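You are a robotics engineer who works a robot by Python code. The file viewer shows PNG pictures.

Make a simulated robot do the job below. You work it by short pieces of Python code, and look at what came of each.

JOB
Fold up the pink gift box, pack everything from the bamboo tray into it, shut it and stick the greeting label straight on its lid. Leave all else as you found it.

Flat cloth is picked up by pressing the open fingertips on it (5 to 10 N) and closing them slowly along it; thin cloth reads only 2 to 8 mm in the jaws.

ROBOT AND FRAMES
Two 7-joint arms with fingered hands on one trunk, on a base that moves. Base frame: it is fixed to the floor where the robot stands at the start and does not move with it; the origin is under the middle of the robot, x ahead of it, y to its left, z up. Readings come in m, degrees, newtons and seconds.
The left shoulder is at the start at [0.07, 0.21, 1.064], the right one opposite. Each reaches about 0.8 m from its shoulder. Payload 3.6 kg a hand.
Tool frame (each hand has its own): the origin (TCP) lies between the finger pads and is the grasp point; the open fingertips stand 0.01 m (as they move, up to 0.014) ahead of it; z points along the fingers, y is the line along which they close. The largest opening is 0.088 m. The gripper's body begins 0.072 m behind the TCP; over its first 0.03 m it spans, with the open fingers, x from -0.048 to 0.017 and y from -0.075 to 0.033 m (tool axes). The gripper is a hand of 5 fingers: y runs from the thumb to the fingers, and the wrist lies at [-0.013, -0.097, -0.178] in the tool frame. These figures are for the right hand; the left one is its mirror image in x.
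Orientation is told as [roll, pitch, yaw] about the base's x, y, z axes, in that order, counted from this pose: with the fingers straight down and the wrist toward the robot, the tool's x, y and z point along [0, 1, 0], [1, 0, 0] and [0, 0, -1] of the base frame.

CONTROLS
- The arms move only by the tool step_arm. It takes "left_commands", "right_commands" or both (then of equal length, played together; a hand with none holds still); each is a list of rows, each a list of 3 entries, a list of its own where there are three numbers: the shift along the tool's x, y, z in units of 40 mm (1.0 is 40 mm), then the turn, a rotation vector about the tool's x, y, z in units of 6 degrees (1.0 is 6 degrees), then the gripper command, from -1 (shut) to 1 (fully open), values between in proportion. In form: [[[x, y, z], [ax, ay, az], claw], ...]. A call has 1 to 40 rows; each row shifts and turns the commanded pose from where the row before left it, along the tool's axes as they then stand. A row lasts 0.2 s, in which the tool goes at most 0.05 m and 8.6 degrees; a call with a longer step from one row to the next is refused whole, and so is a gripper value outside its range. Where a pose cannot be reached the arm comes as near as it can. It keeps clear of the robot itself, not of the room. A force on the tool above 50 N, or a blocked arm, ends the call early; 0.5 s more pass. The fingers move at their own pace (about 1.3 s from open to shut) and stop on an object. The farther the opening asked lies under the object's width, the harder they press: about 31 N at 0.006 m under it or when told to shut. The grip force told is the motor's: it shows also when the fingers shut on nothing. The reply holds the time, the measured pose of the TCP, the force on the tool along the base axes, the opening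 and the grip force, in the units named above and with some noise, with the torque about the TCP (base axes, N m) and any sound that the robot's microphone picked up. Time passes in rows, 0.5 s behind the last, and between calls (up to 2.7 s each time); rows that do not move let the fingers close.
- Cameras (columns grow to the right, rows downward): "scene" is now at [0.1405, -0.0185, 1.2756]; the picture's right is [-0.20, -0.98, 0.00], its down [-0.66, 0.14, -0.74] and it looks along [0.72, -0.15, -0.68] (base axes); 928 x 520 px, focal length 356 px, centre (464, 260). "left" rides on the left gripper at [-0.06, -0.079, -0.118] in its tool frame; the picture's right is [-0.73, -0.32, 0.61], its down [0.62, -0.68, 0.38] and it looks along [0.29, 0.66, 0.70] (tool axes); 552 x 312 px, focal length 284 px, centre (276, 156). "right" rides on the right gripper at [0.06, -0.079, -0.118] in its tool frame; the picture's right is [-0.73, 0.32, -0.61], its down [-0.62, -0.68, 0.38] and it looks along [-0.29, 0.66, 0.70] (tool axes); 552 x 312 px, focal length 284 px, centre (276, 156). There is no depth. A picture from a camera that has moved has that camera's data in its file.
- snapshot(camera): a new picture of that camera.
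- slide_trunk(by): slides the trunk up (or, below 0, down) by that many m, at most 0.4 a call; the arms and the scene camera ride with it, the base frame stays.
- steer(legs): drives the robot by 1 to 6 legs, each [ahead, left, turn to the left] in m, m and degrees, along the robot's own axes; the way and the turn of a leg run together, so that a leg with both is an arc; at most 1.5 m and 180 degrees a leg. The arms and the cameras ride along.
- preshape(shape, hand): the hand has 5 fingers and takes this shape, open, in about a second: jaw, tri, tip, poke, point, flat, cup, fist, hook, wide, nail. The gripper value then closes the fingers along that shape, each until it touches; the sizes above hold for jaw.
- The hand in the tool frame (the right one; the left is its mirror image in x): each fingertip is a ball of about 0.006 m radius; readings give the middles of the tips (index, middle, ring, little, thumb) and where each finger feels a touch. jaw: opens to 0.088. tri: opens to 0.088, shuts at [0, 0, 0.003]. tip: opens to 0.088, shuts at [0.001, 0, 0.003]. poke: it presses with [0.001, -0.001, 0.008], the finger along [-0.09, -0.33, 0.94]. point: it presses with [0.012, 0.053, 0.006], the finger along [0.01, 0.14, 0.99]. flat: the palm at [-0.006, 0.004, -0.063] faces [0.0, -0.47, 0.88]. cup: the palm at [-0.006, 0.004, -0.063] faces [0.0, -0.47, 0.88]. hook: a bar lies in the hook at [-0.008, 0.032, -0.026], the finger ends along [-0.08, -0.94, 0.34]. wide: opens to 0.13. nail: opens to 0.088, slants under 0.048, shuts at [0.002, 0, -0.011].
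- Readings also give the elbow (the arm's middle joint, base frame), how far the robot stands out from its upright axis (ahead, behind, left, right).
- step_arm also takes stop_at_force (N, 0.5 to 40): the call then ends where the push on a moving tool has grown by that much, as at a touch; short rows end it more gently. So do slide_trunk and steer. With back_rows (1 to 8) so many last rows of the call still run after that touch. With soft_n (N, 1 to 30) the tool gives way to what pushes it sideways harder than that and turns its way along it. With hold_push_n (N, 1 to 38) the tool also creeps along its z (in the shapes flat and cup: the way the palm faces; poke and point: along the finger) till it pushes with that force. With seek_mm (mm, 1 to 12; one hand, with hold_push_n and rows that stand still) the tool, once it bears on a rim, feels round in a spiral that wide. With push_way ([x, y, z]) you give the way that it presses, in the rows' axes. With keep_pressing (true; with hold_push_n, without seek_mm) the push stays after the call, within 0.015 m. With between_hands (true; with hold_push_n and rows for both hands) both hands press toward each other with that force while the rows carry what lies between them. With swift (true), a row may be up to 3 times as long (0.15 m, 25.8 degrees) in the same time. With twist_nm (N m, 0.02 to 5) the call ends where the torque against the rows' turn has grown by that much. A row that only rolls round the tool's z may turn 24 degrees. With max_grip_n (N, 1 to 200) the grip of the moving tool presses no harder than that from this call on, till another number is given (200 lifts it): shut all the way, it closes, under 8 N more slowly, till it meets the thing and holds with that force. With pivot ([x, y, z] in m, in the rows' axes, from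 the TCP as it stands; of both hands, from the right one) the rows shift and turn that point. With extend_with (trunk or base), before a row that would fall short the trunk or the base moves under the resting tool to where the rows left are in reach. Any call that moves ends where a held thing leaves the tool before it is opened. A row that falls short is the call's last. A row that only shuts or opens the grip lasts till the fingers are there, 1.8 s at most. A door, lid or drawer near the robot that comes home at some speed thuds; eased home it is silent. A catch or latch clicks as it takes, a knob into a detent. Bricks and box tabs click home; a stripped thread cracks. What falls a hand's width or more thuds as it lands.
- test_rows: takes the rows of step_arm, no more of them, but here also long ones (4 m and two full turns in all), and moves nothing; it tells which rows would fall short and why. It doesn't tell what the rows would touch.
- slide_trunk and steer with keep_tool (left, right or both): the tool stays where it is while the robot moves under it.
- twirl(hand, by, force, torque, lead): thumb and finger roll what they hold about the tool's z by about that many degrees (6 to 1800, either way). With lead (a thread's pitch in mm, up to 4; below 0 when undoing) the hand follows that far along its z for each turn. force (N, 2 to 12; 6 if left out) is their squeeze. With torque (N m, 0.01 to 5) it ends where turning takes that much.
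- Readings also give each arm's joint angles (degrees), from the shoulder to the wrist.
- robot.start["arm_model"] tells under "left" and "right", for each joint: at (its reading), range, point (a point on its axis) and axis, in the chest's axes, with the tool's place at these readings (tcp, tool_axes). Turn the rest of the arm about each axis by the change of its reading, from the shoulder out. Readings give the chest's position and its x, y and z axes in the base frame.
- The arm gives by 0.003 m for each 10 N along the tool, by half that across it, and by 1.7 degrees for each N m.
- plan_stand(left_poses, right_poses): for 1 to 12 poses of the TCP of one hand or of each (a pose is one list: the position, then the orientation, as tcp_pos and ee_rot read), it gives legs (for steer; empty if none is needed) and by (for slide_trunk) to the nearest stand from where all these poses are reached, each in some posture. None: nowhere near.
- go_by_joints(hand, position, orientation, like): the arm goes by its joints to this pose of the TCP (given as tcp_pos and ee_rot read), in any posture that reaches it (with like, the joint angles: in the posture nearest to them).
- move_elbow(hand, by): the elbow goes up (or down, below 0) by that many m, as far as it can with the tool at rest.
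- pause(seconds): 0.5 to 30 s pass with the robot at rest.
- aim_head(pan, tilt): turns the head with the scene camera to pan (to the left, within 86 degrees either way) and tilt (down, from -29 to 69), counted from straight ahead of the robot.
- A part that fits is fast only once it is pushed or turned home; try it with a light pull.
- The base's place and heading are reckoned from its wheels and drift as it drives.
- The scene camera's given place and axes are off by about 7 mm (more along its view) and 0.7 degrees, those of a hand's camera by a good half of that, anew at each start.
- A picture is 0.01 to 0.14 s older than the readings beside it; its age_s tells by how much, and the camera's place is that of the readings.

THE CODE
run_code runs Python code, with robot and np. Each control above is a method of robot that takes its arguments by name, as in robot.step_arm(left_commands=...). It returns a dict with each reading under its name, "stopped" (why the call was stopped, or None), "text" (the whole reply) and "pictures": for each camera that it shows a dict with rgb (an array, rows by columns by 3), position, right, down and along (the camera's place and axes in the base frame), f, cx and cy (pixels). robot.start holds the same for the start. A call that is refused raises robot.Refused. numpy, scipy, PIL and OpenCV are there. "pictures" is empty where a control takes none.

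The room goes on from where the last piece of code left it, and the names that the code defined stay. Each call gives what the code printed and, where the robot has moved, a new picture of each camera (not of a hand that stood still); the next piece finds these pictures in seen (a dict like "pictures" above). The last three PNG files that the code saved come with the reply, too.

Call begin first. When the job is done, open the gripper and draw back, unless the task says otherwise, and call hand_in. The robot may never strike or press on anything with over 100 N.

Request:
begin()

```text
The code runs in /workdir/runs/start0.
time: 0.0
left_tcp_pos: [0.538, 0.1636, 1.0626]
left_ee_rot: [0.0, 0.1, 0.0]
left_wrist_force: [0.3, 0.2, -0.8]
left_moment: [-0.03, -0.01, 0.01]
left_finger_gap: 0.0877
left_grip_force: 0.1
left_shape: jaw
left_fingertips: [[-0.0051, 0.0494, 0.0023], [0.0095, 0.0494, 0.002], [0.0235, 0.0515, -0.0006], [0.0359, 0.0487, -0.0162], [-0.0001, -0.0495, 0.0013]]
left_joint angles: [120.6, 46.1, -96.0, 105.1, 82.8, -80.9, 59.8]
left_elbow: [0.2695, 0.4111, 1.1789]
right_tcp_pos: [0.4983, -0.2717, 1.0199]
right_ee_rot: [0.0, 0.0, 0.0]
right_wrist_force: [0.9, 0.4, -0.6]
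right_moment: [0.0, 0.03, 0.02]
right_finger_gap: 0.0877
right_grip_force: 0.1
right_shape: jaw
right_fingertips: [[0.0051, 0.0501, 0.0017], [-0.0097, 0.0503, 0.0034], [-0.0224, 0.0502, -0.0004], [-0.0359, 0.0479, -0.0165], [-0.0007, -0.0501, 0.0014]]
right_joint angles: [-18.8, 127.3, 27.6, 116.8, 94.8, -51.4, 51.3]
right_elbow: [0.1593, -0.4464, 1.2437]
trunk travel left (down, up): [-0.6, 0.34]
robot x, y, heading: [0.0017, -0.0016, -0.1]
stands out: [0.601, 0.267, 0.478, 0.525]
chest position: [0.0027, -0.0002, 1.0641]
chest axes: [[1.0, 0.0, -0.0025], [0.0, 1.0, 0.0003], [0.0025, -0.0003, 1.0]]
head pan, tilt: [-11.7, 42.5]
at 0 s; pictures: scene, right, left
```

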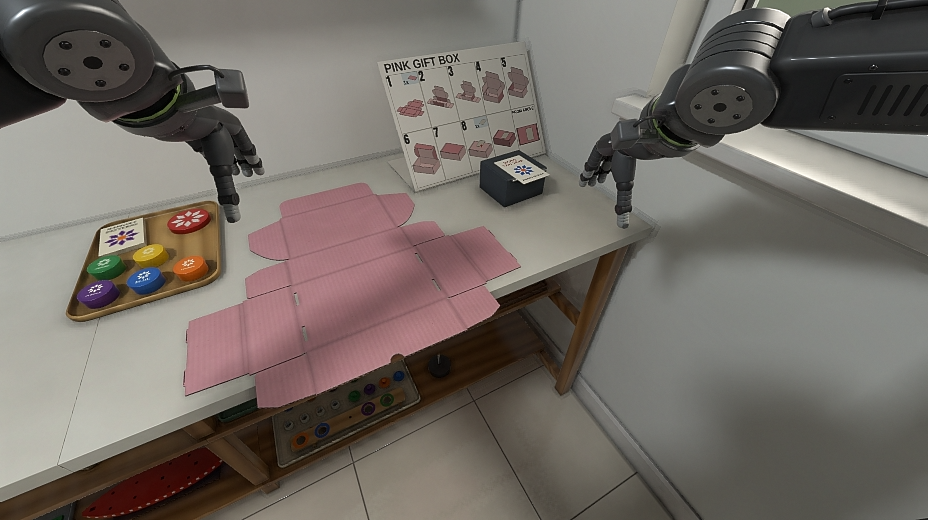

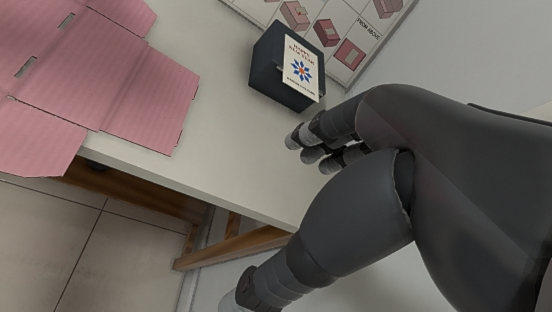

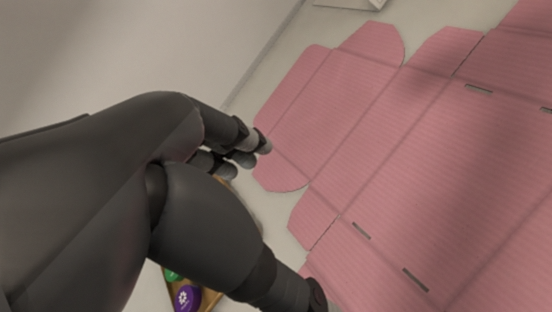

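```python
from PIL import Image
import cv2, json
s=robot.start
print(s.keys())
for k,v in s['pictures'].items():
    print(k,{a:(b if a!='rgb' else b.shape) for a,b in v.items()})
print(json.dumps(s['arm_model'],default=str)[:3000])
im=Image.fromarray(s['pictures']['scene']['rgb'])
im.crop((370,30,570,210)).resize((1400,1260),Image.LANCZOS).save('a.png')
im.crop((160,160,540,420)).resize((1520,1040),Image.LANCZOS).save('b.png')
im.crop((50,185,250,335)).resize((1200,900),Image.LANCZOS).save('c.png')
```

```text
dict_keys(['stopped', 'text', 'time', 'left_tcp_pos', 'left_ee_rot', 'left_wrist_force', 'left_moment', 'left_finger_gap', 'left_grip_force', 'left_shape', 'left_fingertips', 'left_joint angles', 'left_elbow', 'right_tcp_pos', 'right_ee_rot', 'right_wrist_force', 'right_moment', 'right_finger_gap', 'right_grip_force', 'right_shape', 'right_fingertips', 'right_joint angles', 'right_elbow', 'trunk travel left (down, up)', 'robot x, y, heading', 'stands out', 'chest position', 'chest axes', 'head pan, tilt', 'pictures', 'arm_model'])
scene {'position': array([ 0.1405, -0.0185,  1.2756]), 'right': array([-2.030e-01, -9.792e-01,  2.000e-04]), 'down': array([-0.6638,  0.1375, -0.7352]), 'along': array([ 0.7199, -0.1494, -0.6779]), 'f': 356.1, 'cx': 464.0, 'cy': 260.0, 'age_s': 0.026, 'rgb': (520, 928, 3)}
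right {'position': array([ 0.4196, -0.2135,  1.1377]), 'right': array([ 0.3241, -0.7271,  0.6052]), 'down': array([-0.6831, -0.6224, -0.382 ]), 'along': array([ 0.6544, -0.2897, -0.6985]), 'f': 284.4, 'cx': 276.0, 'cy': 156.0, 'age_s': 0.033, 'rgb': (312, 552, 3)}
left {'position': array([0.4567, 0.1052, 1.182 ]), 'right': array([-0.3229, -0.7263, -0.6067]), 'down': array([-0.6821,  0.6231, -0.3827]), 'along': array([ 0.656 ,  0.2903, -0.6967]), 'f': 284.4, 'cx': 276.0, 'cy': 156.0, 'age_s': 0.033, 'rgb': (312, 552, 3)}
{"left": {"at": [120.63, 46.09, -96.02, 105.11, 82.82, -80.92, 59.84], "range": [[-66.0, 170.0], [-23.0, 147.0], [-147.0, 147.0], [2.0, 144.0], [-164.0, 164.0], [-81.0, 81.0], [-172.0, 172.0]], "point": [[0.0673, 0.1427, 0.0003], [0.0673, 0.2106, 0.0003], [0.1222, 0.2769, 0.0329], [0.2696, 0.4116, 0.1171], [0.3372, 0.347, 0.1454], [0.4343, 0.178, 0.18], [0.4676, 0.178, 0.1362]], "axis": [[0.0, -1.0, 0.0003], [-0.5116, 0.0003, 0.8592], [-0.5959, -0.7205, -0.3546], [0.4439, 0.0724, -0.8931], [-0.4906, 0.8537, -0.1746], [-0.6884, -0.5026, -0.523], [-0.605, 0.0001, 0.7962]], "slides": [false, false, false, false, false, false, false], "tcp": [0.5319, 0.1653, 0.0026], "tool_axes": [[-0.0001, 1.0, -0.0003], [1.0, 0.0001, 0.004], [0.004, -0.0003, -1.0]]}, "right": {"at": [-18.83, 127.31, 27.62, 116.83, 94.75, -51.42, 51.29], "range": [[-66.0, 170.0], [-23.0, 147.0], [-147.0, 147.0], [2.0, 144.0], [-164.0, 164.0], [-81.0, 81.0], [-172.0, 172.0]], "point": [[0.0673, -0.142, 0.0004], [0.0673, -0.21, 0.0004], [0.0852, -0.2831, 0.0532], [0.1548, -0.4457, 0.1785], [0.2438, -0.4059, 0.1755], [0.3957, -0.2851, 0.1357], [0.429, -0.2852, 0.092]], "axis": [[0.0, -1.0, 0.0003], [-0.9473, 0.0001, 0.3203], [0.1942, -0.7952, 0.5744], [-0.2134, 0.5373, 0.816], [0.7667, 0.6097,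 -0.201], [0.6211, -0.6253, 0.4726], [0.6051, -0.0007, -0.7961]], "slides": [false, false, false, false, false, false, false], "tcp": [0.4933, -0.2727, -0.0417], "tool_axes": [[0.0002, 1.0, -0.0007], [1.0, -0.0002, 0.0042], [0.0042, -0.0007, -1.0]]}}
at 0 s; pictures: a.png, b.png, c.png
```

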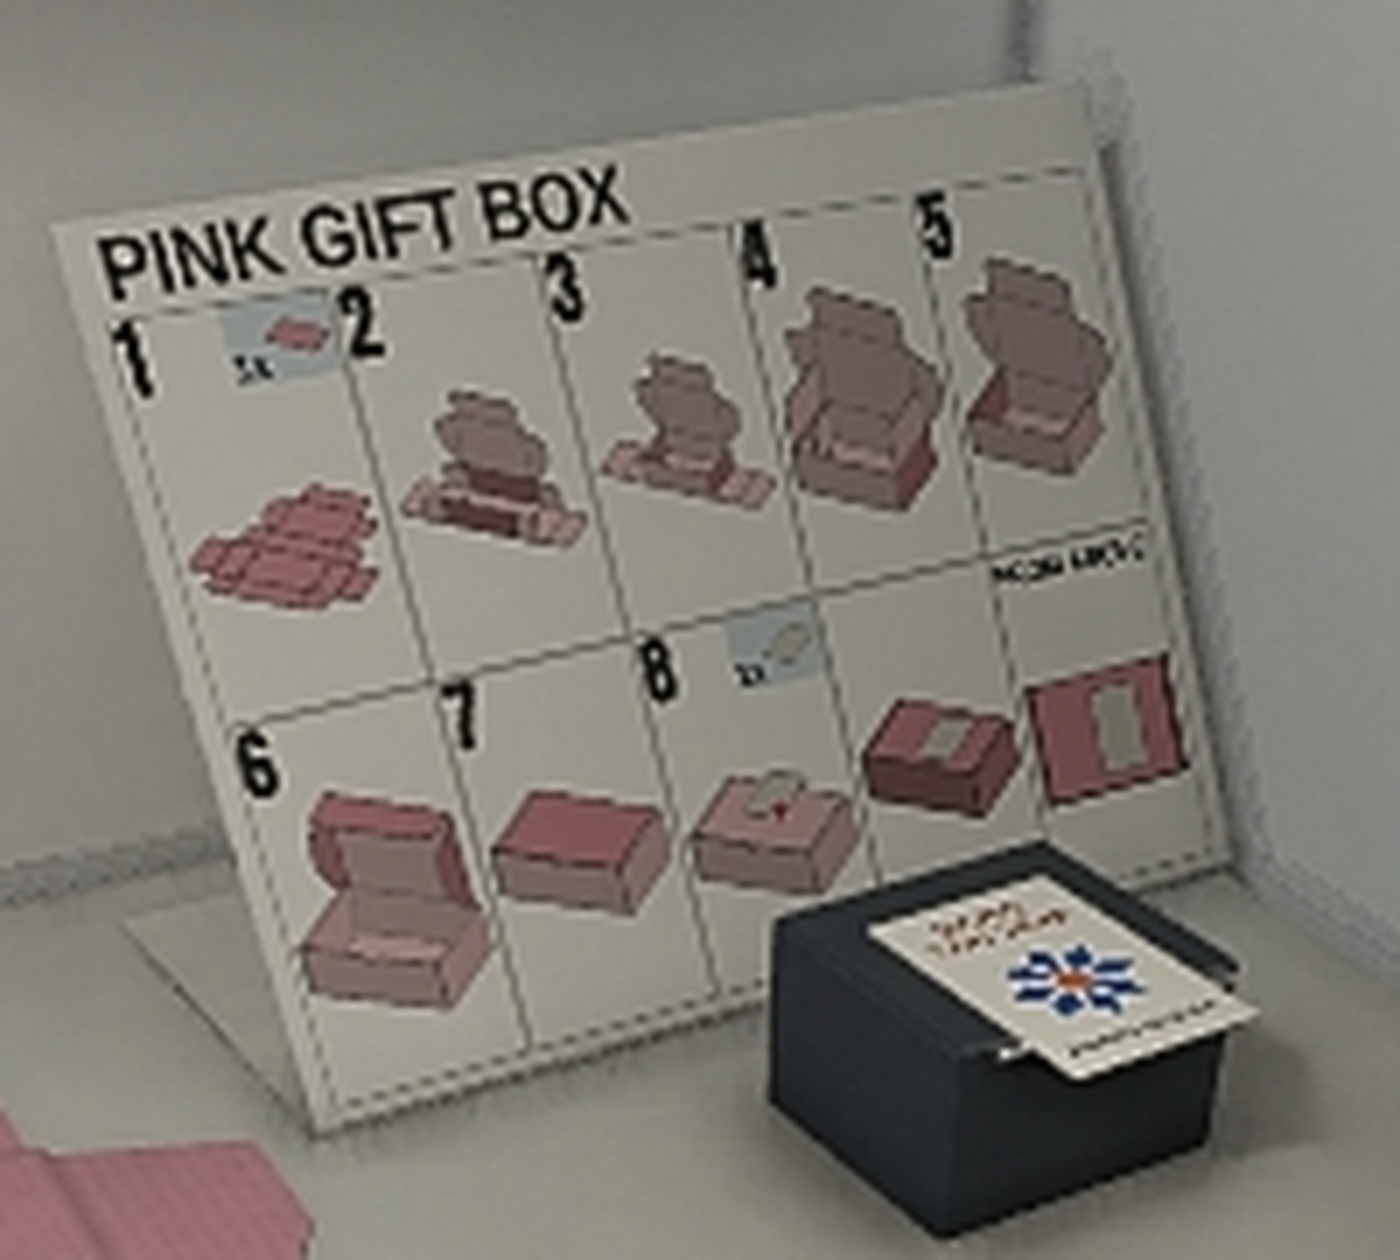

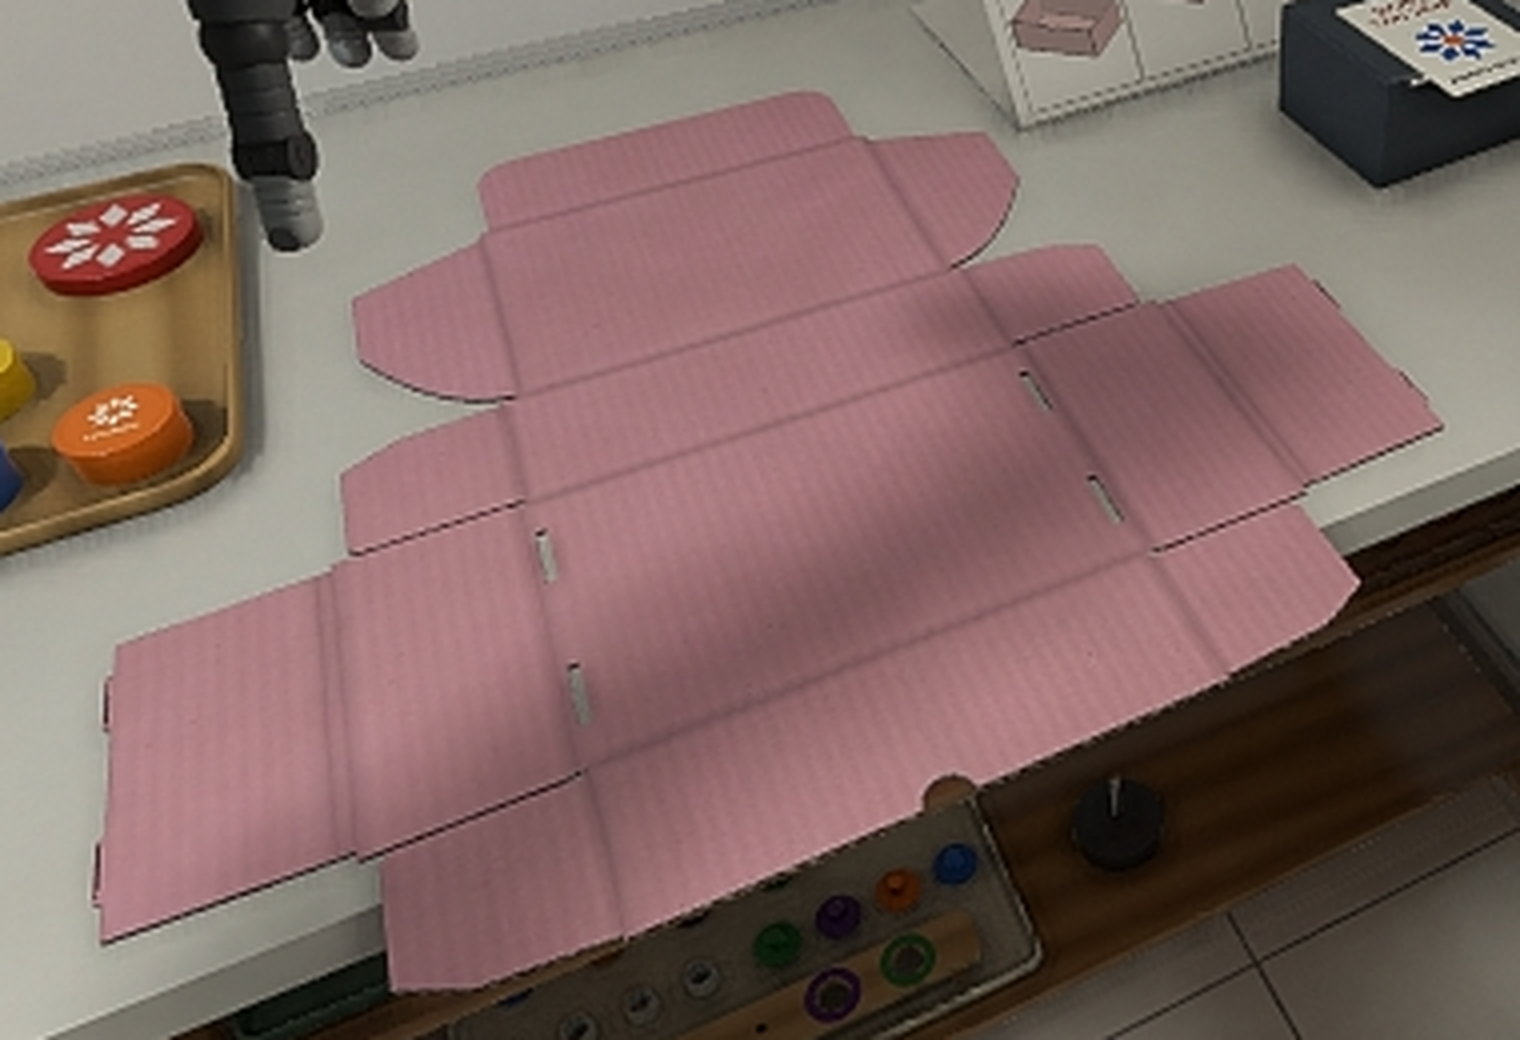

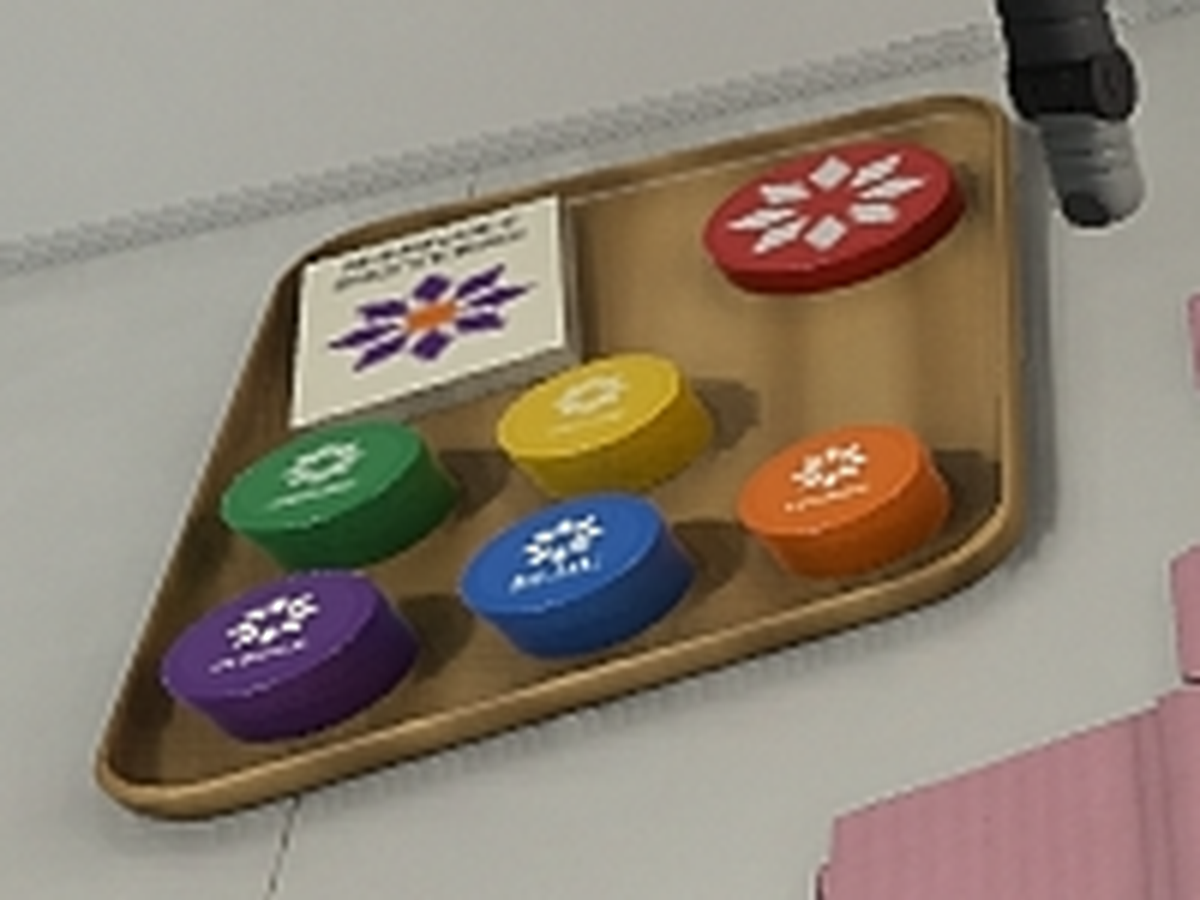

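```python
lib = r'''
import numpy as np, cv2
from PIL import Image, ImageDraw
from scipy.spatial.transform import Rotation as Rot, Slerp
R0=np.array([[0,1,0],[1,0,0],[0,0,-1.]]).T
def rpy2R(r): return Rot.from_euler('xyz',r,degrees=True).as_matrix()@R0
def R2rpy(R): return Rot.from_matrix(R@R0.T).as_euler('xyz',degrees=True)
def ray(c,u,v):
    d=np.array(c['along'])+np.array(c['right'])*(u-c['cx'])/c['f']+np.array(c['down'])*(v-c['cy'])/c['f']
    return np.array(c['position']),d/np.linalg.norm(d)
def onz(c,u,v,z):
    p,d=ray(c,u,v); return p+d*(z-p[2])/d[2]
def onplane(c,u,v,p0,n):
    p,d=ray(c,u,v); return p+d*np.dot(np.array(p0)-p,n)/np.dot(d,n)
def proj(c,P):
    q=np.array(P,float)-c['position']; w=q@c['along']
    return np.stack([c['cx']+c['f']*(q@c['right'])/w,c['cy']+c['f']*(q@c['down'])/w],-1)
def tri(obs):
    A=np.zeros((3,3));b=np.zeros(3)
    for c,u,v in obs:
        p,d=ray(c,u,v);M=np.eye(3)-np.outer(d,d);A+=M;b+=M@p
    P=np.linalg.solve(A,b)
    return P,[np.round(proj(c,P)-[u,v],1) for c,u,v in obs]
def crop(c,box,k,name,grid=None,pts=None,lines=None,gain=1.0):
    rgb=c['rgb'] if isinstance(c,dict) else c
    if gain!=1.0: rgb=np.clip(rgb.astype(float)*gain,0,255).astype(np.uint8)
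    x0,y0,x1,y1=box
    im=Image.fromarray(rgb).crop(box).resize((int((x1-x0)*k),int((y1-y0)*k)),Image.BICUBIC)
    d=ImageDraw.Draw(im)
    if grid:
        for x in range((x0//grid+1)*grid,x1,grid):
            d.line([((x-x0)*k,0),((x-x0)*k,8)],fill=(255,255,0)); d.text(((x-x0)*k+2,8),str(x),fill=(255,255,0))
            for y in range((y0//grid+1)*grid,y1,grid):
                d.ellipse([(x-x0)*k-1,(y-y0)*k-1,(x-x0)*k+1,(y-y0)*k+1],fill=(0,255,255))
        for y in range((y0//grid+1)*grid,y1,grid):
            d.line([(0,(y-y0)*k),(8,(y-y0)*k)],fill=(255,255,0)); d.text((10,(y-y0)*k-5),str(y),fill=(255,255,0))
    if pts is not None:
        for P in pts:
            u,v=proj(c,P); u=(u-x0)*k; v=(v-y0)*k
            d.ellipse([u-3,v-3,u+3,v+3],outline=(0,255,0))
    if lines is not None:
        for L in lines:
            uv=(proj(c,np.array(L))-[x0,y0])*k
            d.line([tuple(a) for a in uv],fill=(0,255,0))
    if name: im.save(name)
    return im
def ortho(c,z,xr,yr,res,name=None,grid=0.02,gain=1.0):
    # picture: up = +x, left = +y
    xs=np.arange(xr[1],xr[0],-res); ys=np.arange(yr[1],yr[0],-res)
    X,Y=np.meshgrid(xs,ys,indexing='ij')
    uv=proj(c,np.stack([X,Y,np.full_like(X,z)],-1)).astype(np.float32)-0.5
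    o=cv2.remap(c['rgb'],uv[...,0],uv[...,1],cv2.INTER_CUBIC)
    if gain!=1.0: o=np.clip(o.astype(float)*gain,0,255).astype(np.uint8)
    im=Image.fromarray(o); d=ImageDraw.Draw(im)
    if grid:
        gx=np.arange(np.ceil(xr[0]/grid),np.floor(xr[1]/grid)+1)*grid; gy=np.arange(np.ceil(yr[0]/grid),np.floor(yr[1]/grid)+1)*grid
        for x in gx:
            r=(xr[1]-x)/res; d.text((2,r-5),'%.2f'%x,fill=(255,255,0))
            for y in gy:
                q=(yr[1]-y)/res; d.ellipse([q-1,r-1,q+1,r+1],fill=(0,255,255))
        for y in gy:
            q=(yr[1]-y)/res; d.text((q-12,2),'%.2f'%y,fill=(255,255,0))
    if name: im.save(name)
    return im
np.set_printoptions(precision=4,suppress=True,linewidth=160)
'''
open('lib1.py','w').write(lib); exec(lib)
P0=robot.start['pictures']
crop(P0['left'],(230,0,552,312),4,'a.png',grid=20)
crop(P0['right'],(0,0,400,200),4,'b.png',grid=20)
crop(P0['scene'],(260,220,480,380),6,'c.png',grid=20)
```

```text
at 0 s; pictures: a.png, b.png, c.png
```

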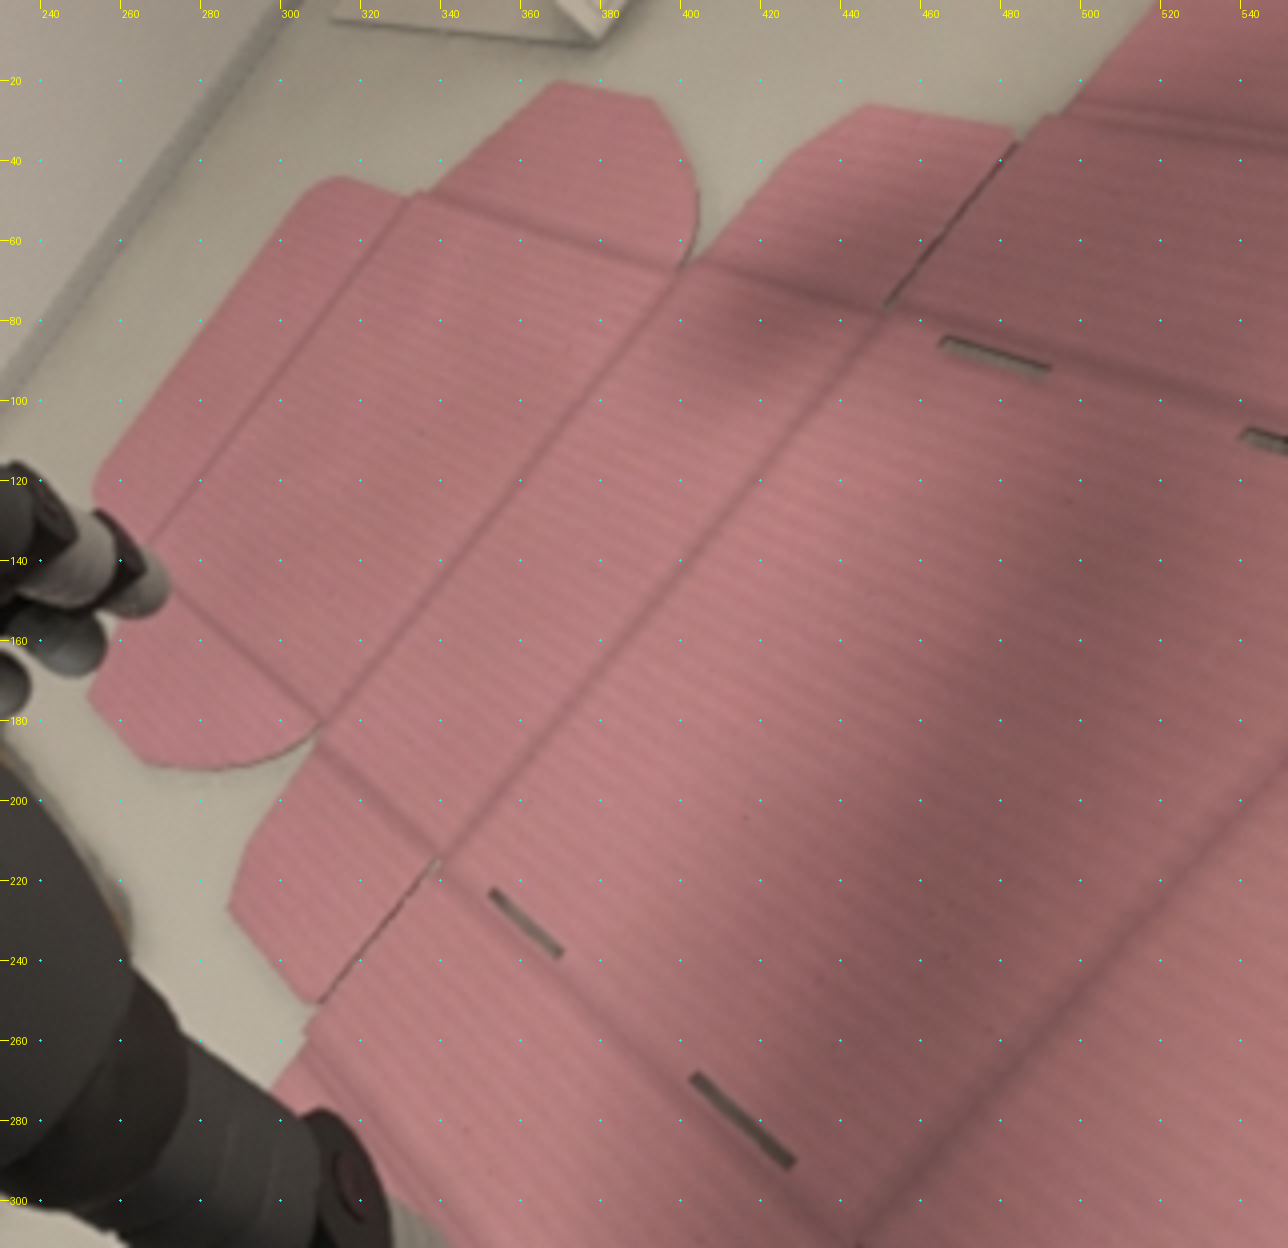

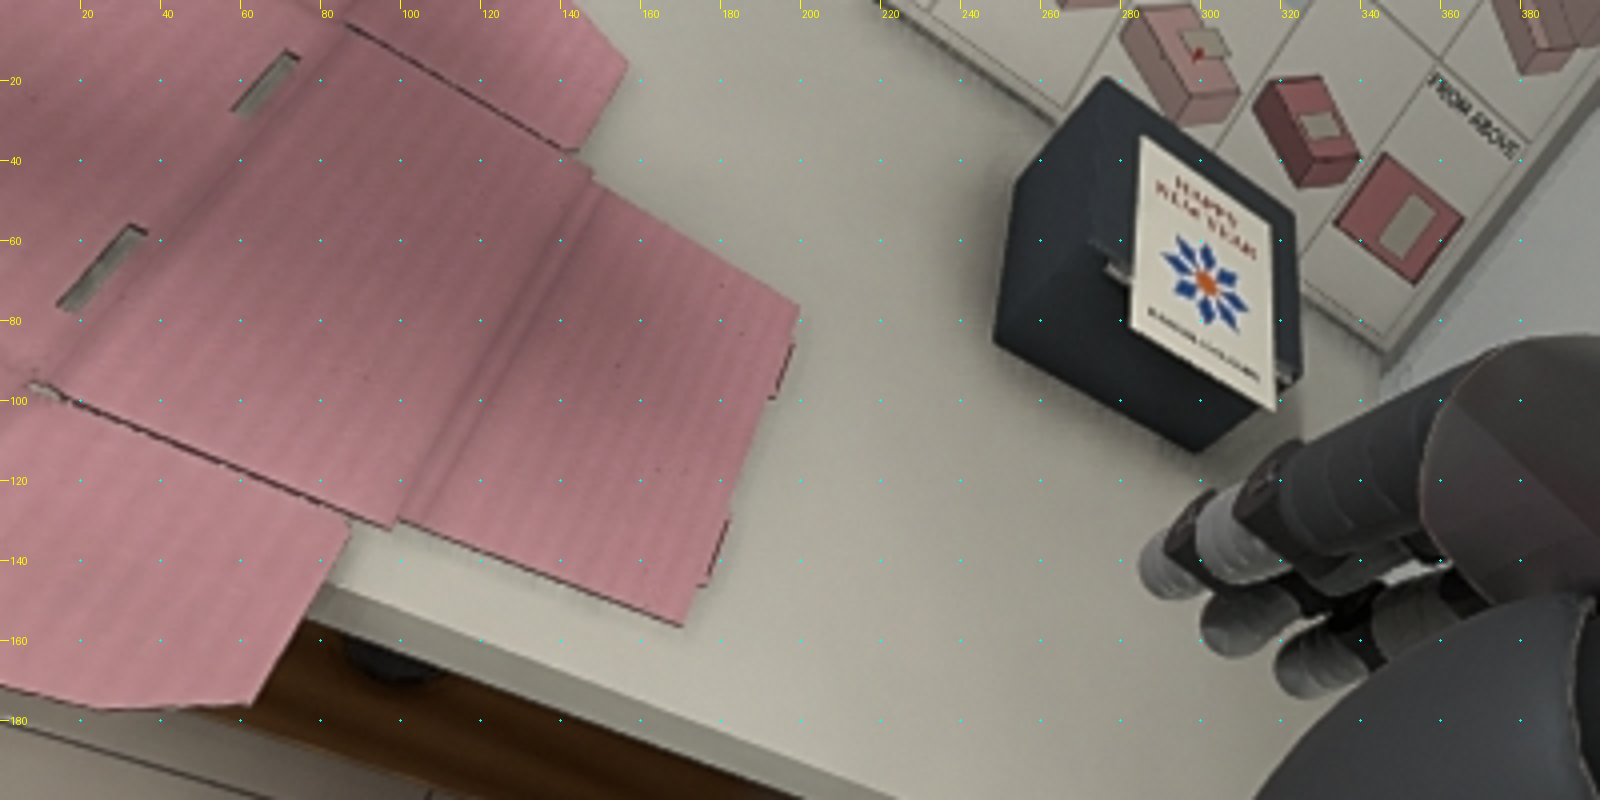

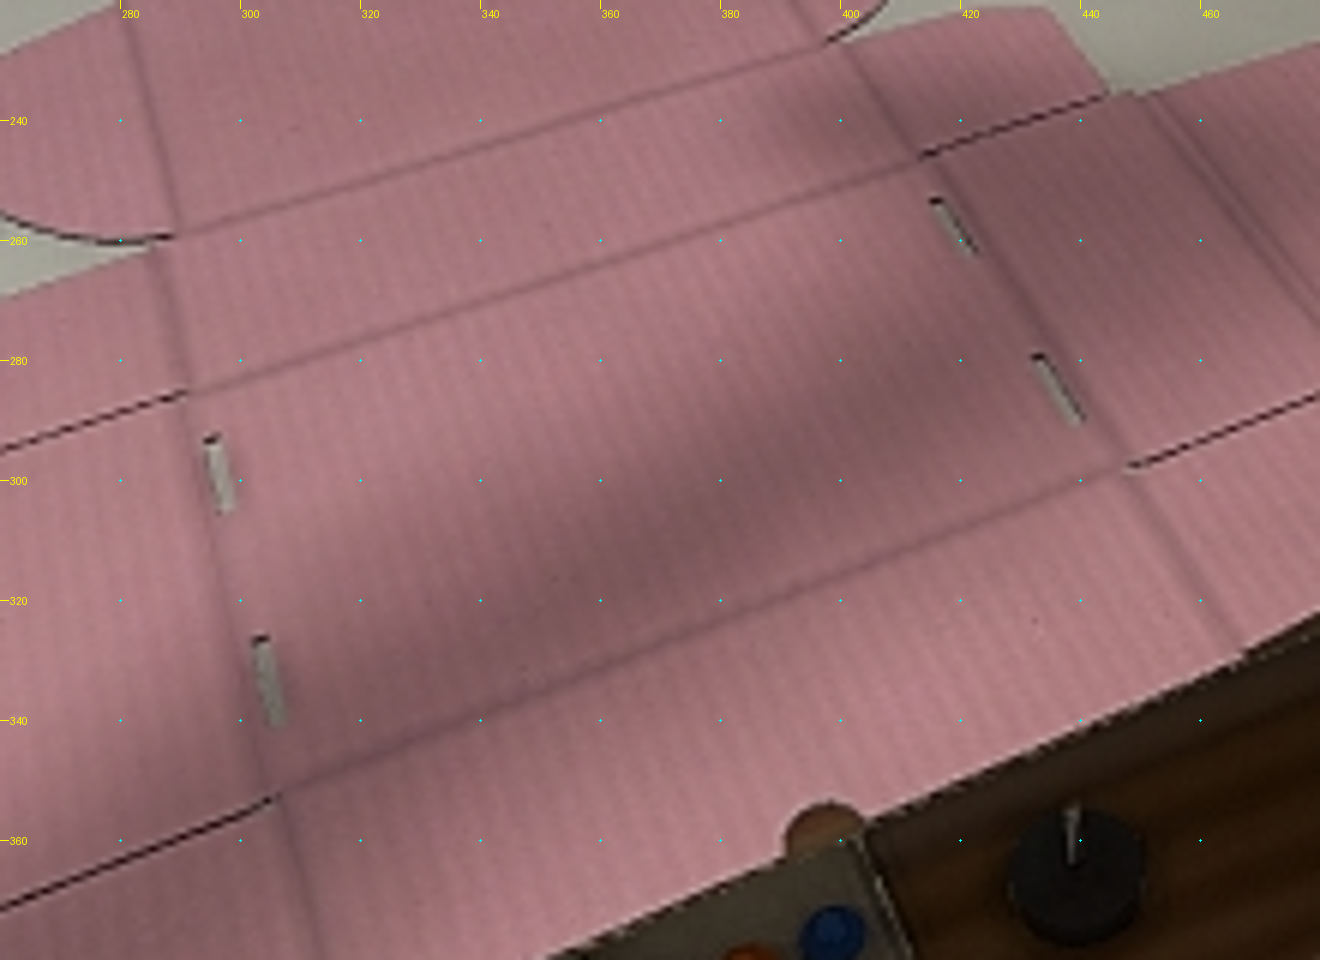

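```python
S,L,Rr=P0['scene'],P0['left'],P0['right']
print(tri([(S,296.5,299),(L,361.5,230.7)]))
print(tri([(S,305,333.5),(L,415.5,280)]))
print(tri([(S,419,257.5),(L,478.7,89.5),(Rr,66,21)]))
print(tri([(S,436.5,284.5),(Rr,25.5,67)]))
print(tri([(S,413.5,246),(L,451.5,76.5),(Rr,86,6)]))
P,_=tri([(S,419,257.5),(L,478.7,89.5),(Rr,66,21)])
ortho(S,P[2],(0.30,0.98),(-0.55,0.62),0.0007,'a.png',grid=0.05)
```

```text
(array([0.6069, 0.1922, 0.7982]), [array([-3.3,  0.9]), array([ 2.6, -3. ])])
(array([0.5237, 0.1673, 0.8021]), [array([-3.6,  1.1]), array([ 3.1, -3.5])])
(array([ 0.6682, -0.032 ,  0.8071]), [array([-2.8, -1.4]), array([ 1.7, -1.7]), array([0.3, 4.5])])
(array([ 0.5857, -0.0574,  0.8118]), [array([-1.6, -2.2]), array([-0.5,  4.9])])
(array([ 0.7077, -0.0257,  0.8066]), [array([-2.5, -2. ]), array([ 1.6, -0.4]), array([0.4, 4.3])])
at 0 s; pictures: a.png
```

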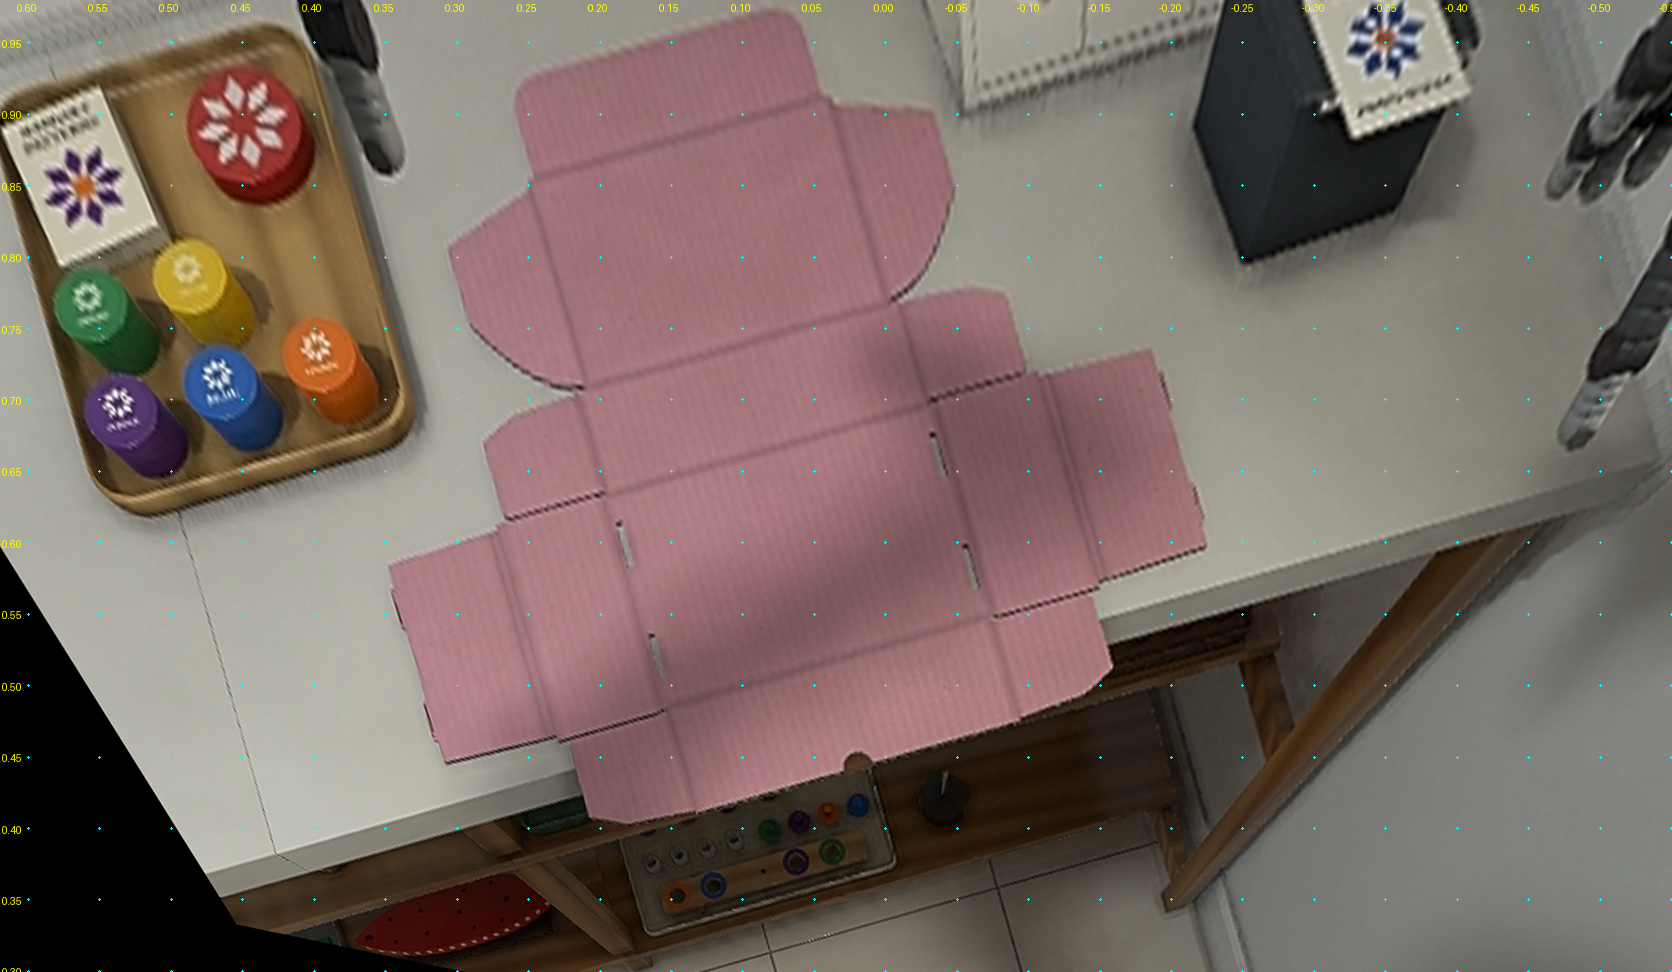

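```python
pics={}
for nm,(pan,tilt) in {'a':(-70,30),'b':(60,35),'c':(10,20)}.items():
    r=robot.aim_head(pan=pan,tilt=tilt)
    c=r['pictures'].get('scene') or robot.snapshot(camera='scene')['pictures']['scene']
    pics[nm]=c
    Image.fromarray(c['rgb']).save(nm+'.png')
r=robot.aim_head(pan=10,tilt=45)
print(r['text'])
```

```text
time: 7.1
left_tcp_pos: [0.5379, 0.1635, 1.0624]
left_ee_rot: [0.0, 0.1, 0.0]
left_wrist_force: [0.2, -0.5, 0.5]
left_moment: [0.0, 0.0, 0.0]
left_finger_gap: 0.0877
left_grip_force: 0.0
left_shape: jaw
left_fingertips: [[-0.0051, 0.0494, 0.0023], [0.0095, 0.0494, 0.002], [0.0235, 0.0515, -0.0006], [0.0359, 0.0487, -0.0162], [-0.0001, -0.0495, 0.0013]]
left_joint angles: [120.6, 46.0, -96.0, 105.1, 82.8, -81.0, 59.8]
left_elbow: [0.2695, 0.4111, 1.1789]
right_tcp_pos: [0.4985, -0.2718, 1.0202]
right_ee_rot: [0.0, 0.1, 0.0]
right_wrist_force: [-0.4, -0.3, -0.4]
right_moment: [0.0, 0.0, 0.02]
right_finger_gap: 0.0877
right_grip_force: 0.0
right_shape: jaw
right_fingertips: [[0.0051, 0.0501, 0.0017], [-0.0097, 0.0503, 0.0034], [-0.0224, 0.0502, -0.0004], [-0.0359, 0.0479, -0.0165], [-0.0007, -0.0501, 0.0014]]
right_joint angles: [-18.9, 127.3, 27.7, 116.7, 94.9, -51.5, 51.1]
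right_elbow: [0.1593, -0.4464, 1.2437]
trunk travel left (down, up): [-0.6, 0.34]
robot x, y, heading: [0.0017, -0.0016, -0.1]
stands out: [0.601, 0.267, 0.478, 0.525]
chest position: [0.0027, -0.0002, 1.0641]
chest axes: [[1.0, 0.0, -0.0025], [0.0, 1.0, 0.0003], [0.0025, -0.0003, 1.0]]
head pan, tilt: [10.0, 45.1]
at 7 s; pictures: scene, a.png, b.png, c.png
```

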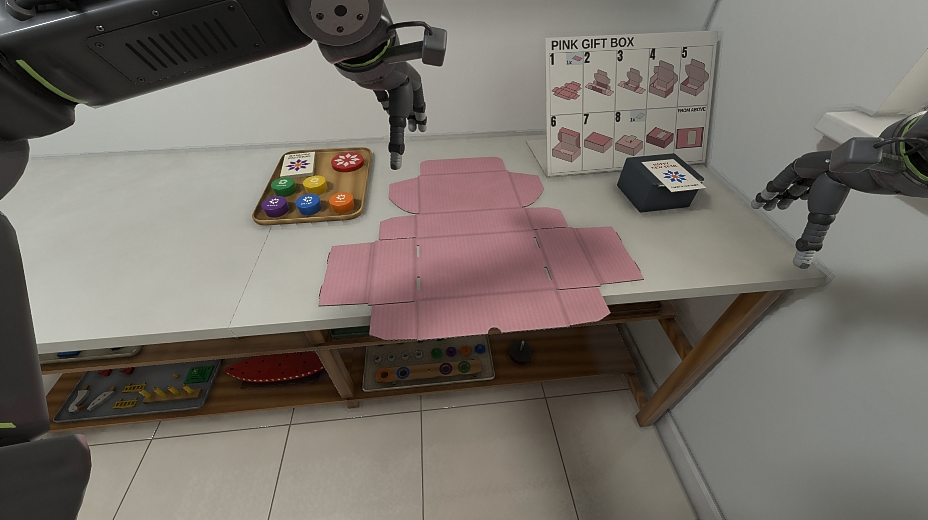

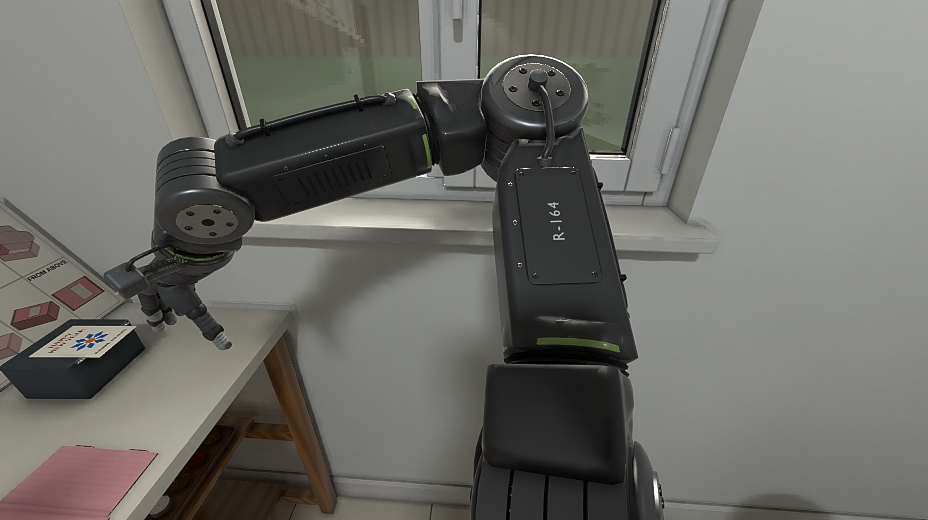

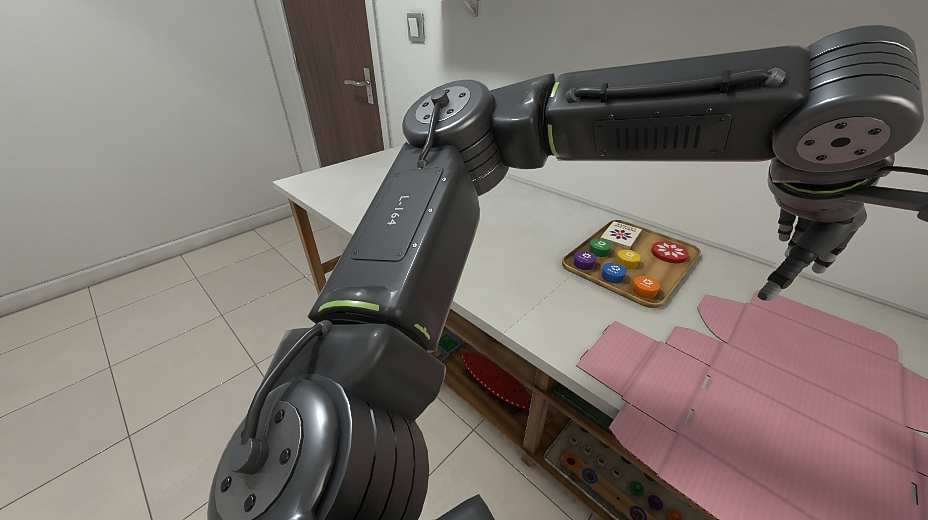

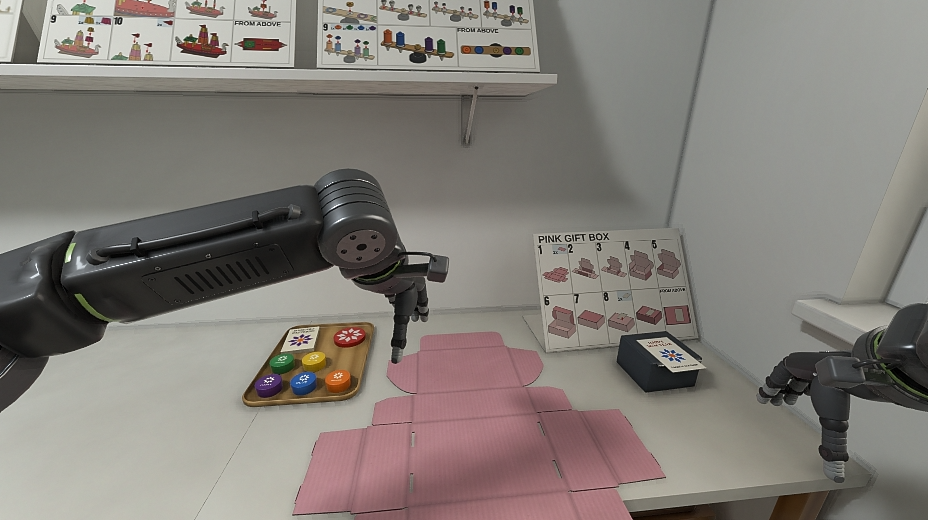

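```python
import time
lib2 = r'''
HN={'L':'left','R':'right'}
ST={'r':None,'grip':{'L':1.0,'R':1.0}}
def upd(r):
    if 'left_tcp_pos' in r: ST['r']=r
    return r
def pose(h,r=None):
    r=r or ST['r']; return np.array(r[HN[h]+'_tcp_pos'],float),rpy2R(r[HN[h]+'_ee_rot'])
AM=robot.start['arm_model']
def fk(h,q,chest=None,full=False):
    m=AM[HN[h]]; T=np.eye(4); pts=[]; axs=[]; Ts=[]
    for i in range(7):
        a=np.array(m['axis'][i]);a=a/np.linalg.norm(a);p=np.array(m['point'][i])
        pts.append(T[:3,:3]@p+T[:3,3]); axs.append(T[:3,:3]@a)
        Ri=Rot.from_rotvec(a*np.radians(q[i]-m['at'][i])).as_matrix()
        Ti=np.eye(4);Ti[:3,:3]=Ri;Ti[:3,3]=p-Ri@p;T=T@Ti; Ts.append(T)
    p=T[:3,:3]@np.array(m['tcp'])+T[:3,3]; R=T[:3,:3]@np.array(m['tool_axes']).T
    if chest is None: chest=getchest()
    cp,cR=chest
    p=cR@p+cp;R=cR@R
    if full: return p,R,np.array(pts)@cR.T+cp,np.array(axs)@cR.T
    return p,R
def getchest(r=None):
    r=r or ST['r']; return np.array(r['chest position']),np.array(r['chest axes']).T
def ik(h,p,R,q0,chest=None,it=60,margin=1.0):
    rg=np.array(AM[HN[h]]['range']);lo=rg[:,0]+margin;hi=rg[:,1]-margin
    q=np.clip(np.array(q0,float),lo,hi)
    for _ in range(it):
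        pp,RR,pts,axs=fk(h,q,chest,True)
        e=np.r_[p-pp,0.25*Rot.from_matrix(R@RR.T).as_rotvec()]
        if np.linalg.norm(e)<2e-4: break
        J=np.vstack([np.cross(axs,pp-pts).T,0.25*axs.T])
        act=np.ones(7,bool)
        for k in range(3):
            Ja=J*act
            dq=np.degrees(Ja.T@np.linalg.solve(Ja@Ja.T+4e-4*np.eye(6),e))
            bad=((q<=lo)&(dq<0))|((q>=hi)&(dq>0))
            if not (bad&act).any(): break
            act&=~bad
        dq*=min(1,15/max(abs(dq).max(),1e-9)); q=np.clip(q+dq,lo,hi)
    return q,np.linalg.norm(e)
def qnow(h): return np.array(ST['r'][HN[h]+'_joint angles'])
def nseg(a,b,ds,da):
    return max(1,int(np.ceil(max(np.linalg.norm(b[0]-a[0])/ds,np.degrees(Rot.from_matrix(a[1].T@b[1]).magnitude())/da)-1e-6)))
def lerp(a,b,t):
    rv=Rot.from_matrix(a[1].T@b[1]).as_rotvec()
    return (a[0]+(b[0]-a[0])*t,a[1]@Rot.from_rotvec(rv*t).as_matrix())
def row(a,b,g):
    return [[float(x) for x in a[1].T@(b[0]-a[0])/0.04],[float(x) for x in np.degrees(Rot.from_matrix(a[1].T@b[1]).as_rotvec())/6],float(g)]
'''
open('lib2.py','w').write(lib2); exec(lib2)
upd(r)
for h in 'LR':
    p,R=fk(h,qnow(h)); print(p,R2rpy(R),pose(h)[0])
S2=seen['scene']
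ortho(S2,0.807,(0.30,1.15),(-0.6,0.7),0.0008,'a.png',grid=0.05)
```

```text
[0.5345 0.1647 1.0652] [ 0.1186 -0.0479 -0.0567] [0.5379 0.1635 1.0624]
[ 0.4961 -0.2731  1.0213] [-0.0195 -0.0192  0.0088] [ 0.4985 -0.2718  1.0202]
at 7 s; pictures: a.png
```

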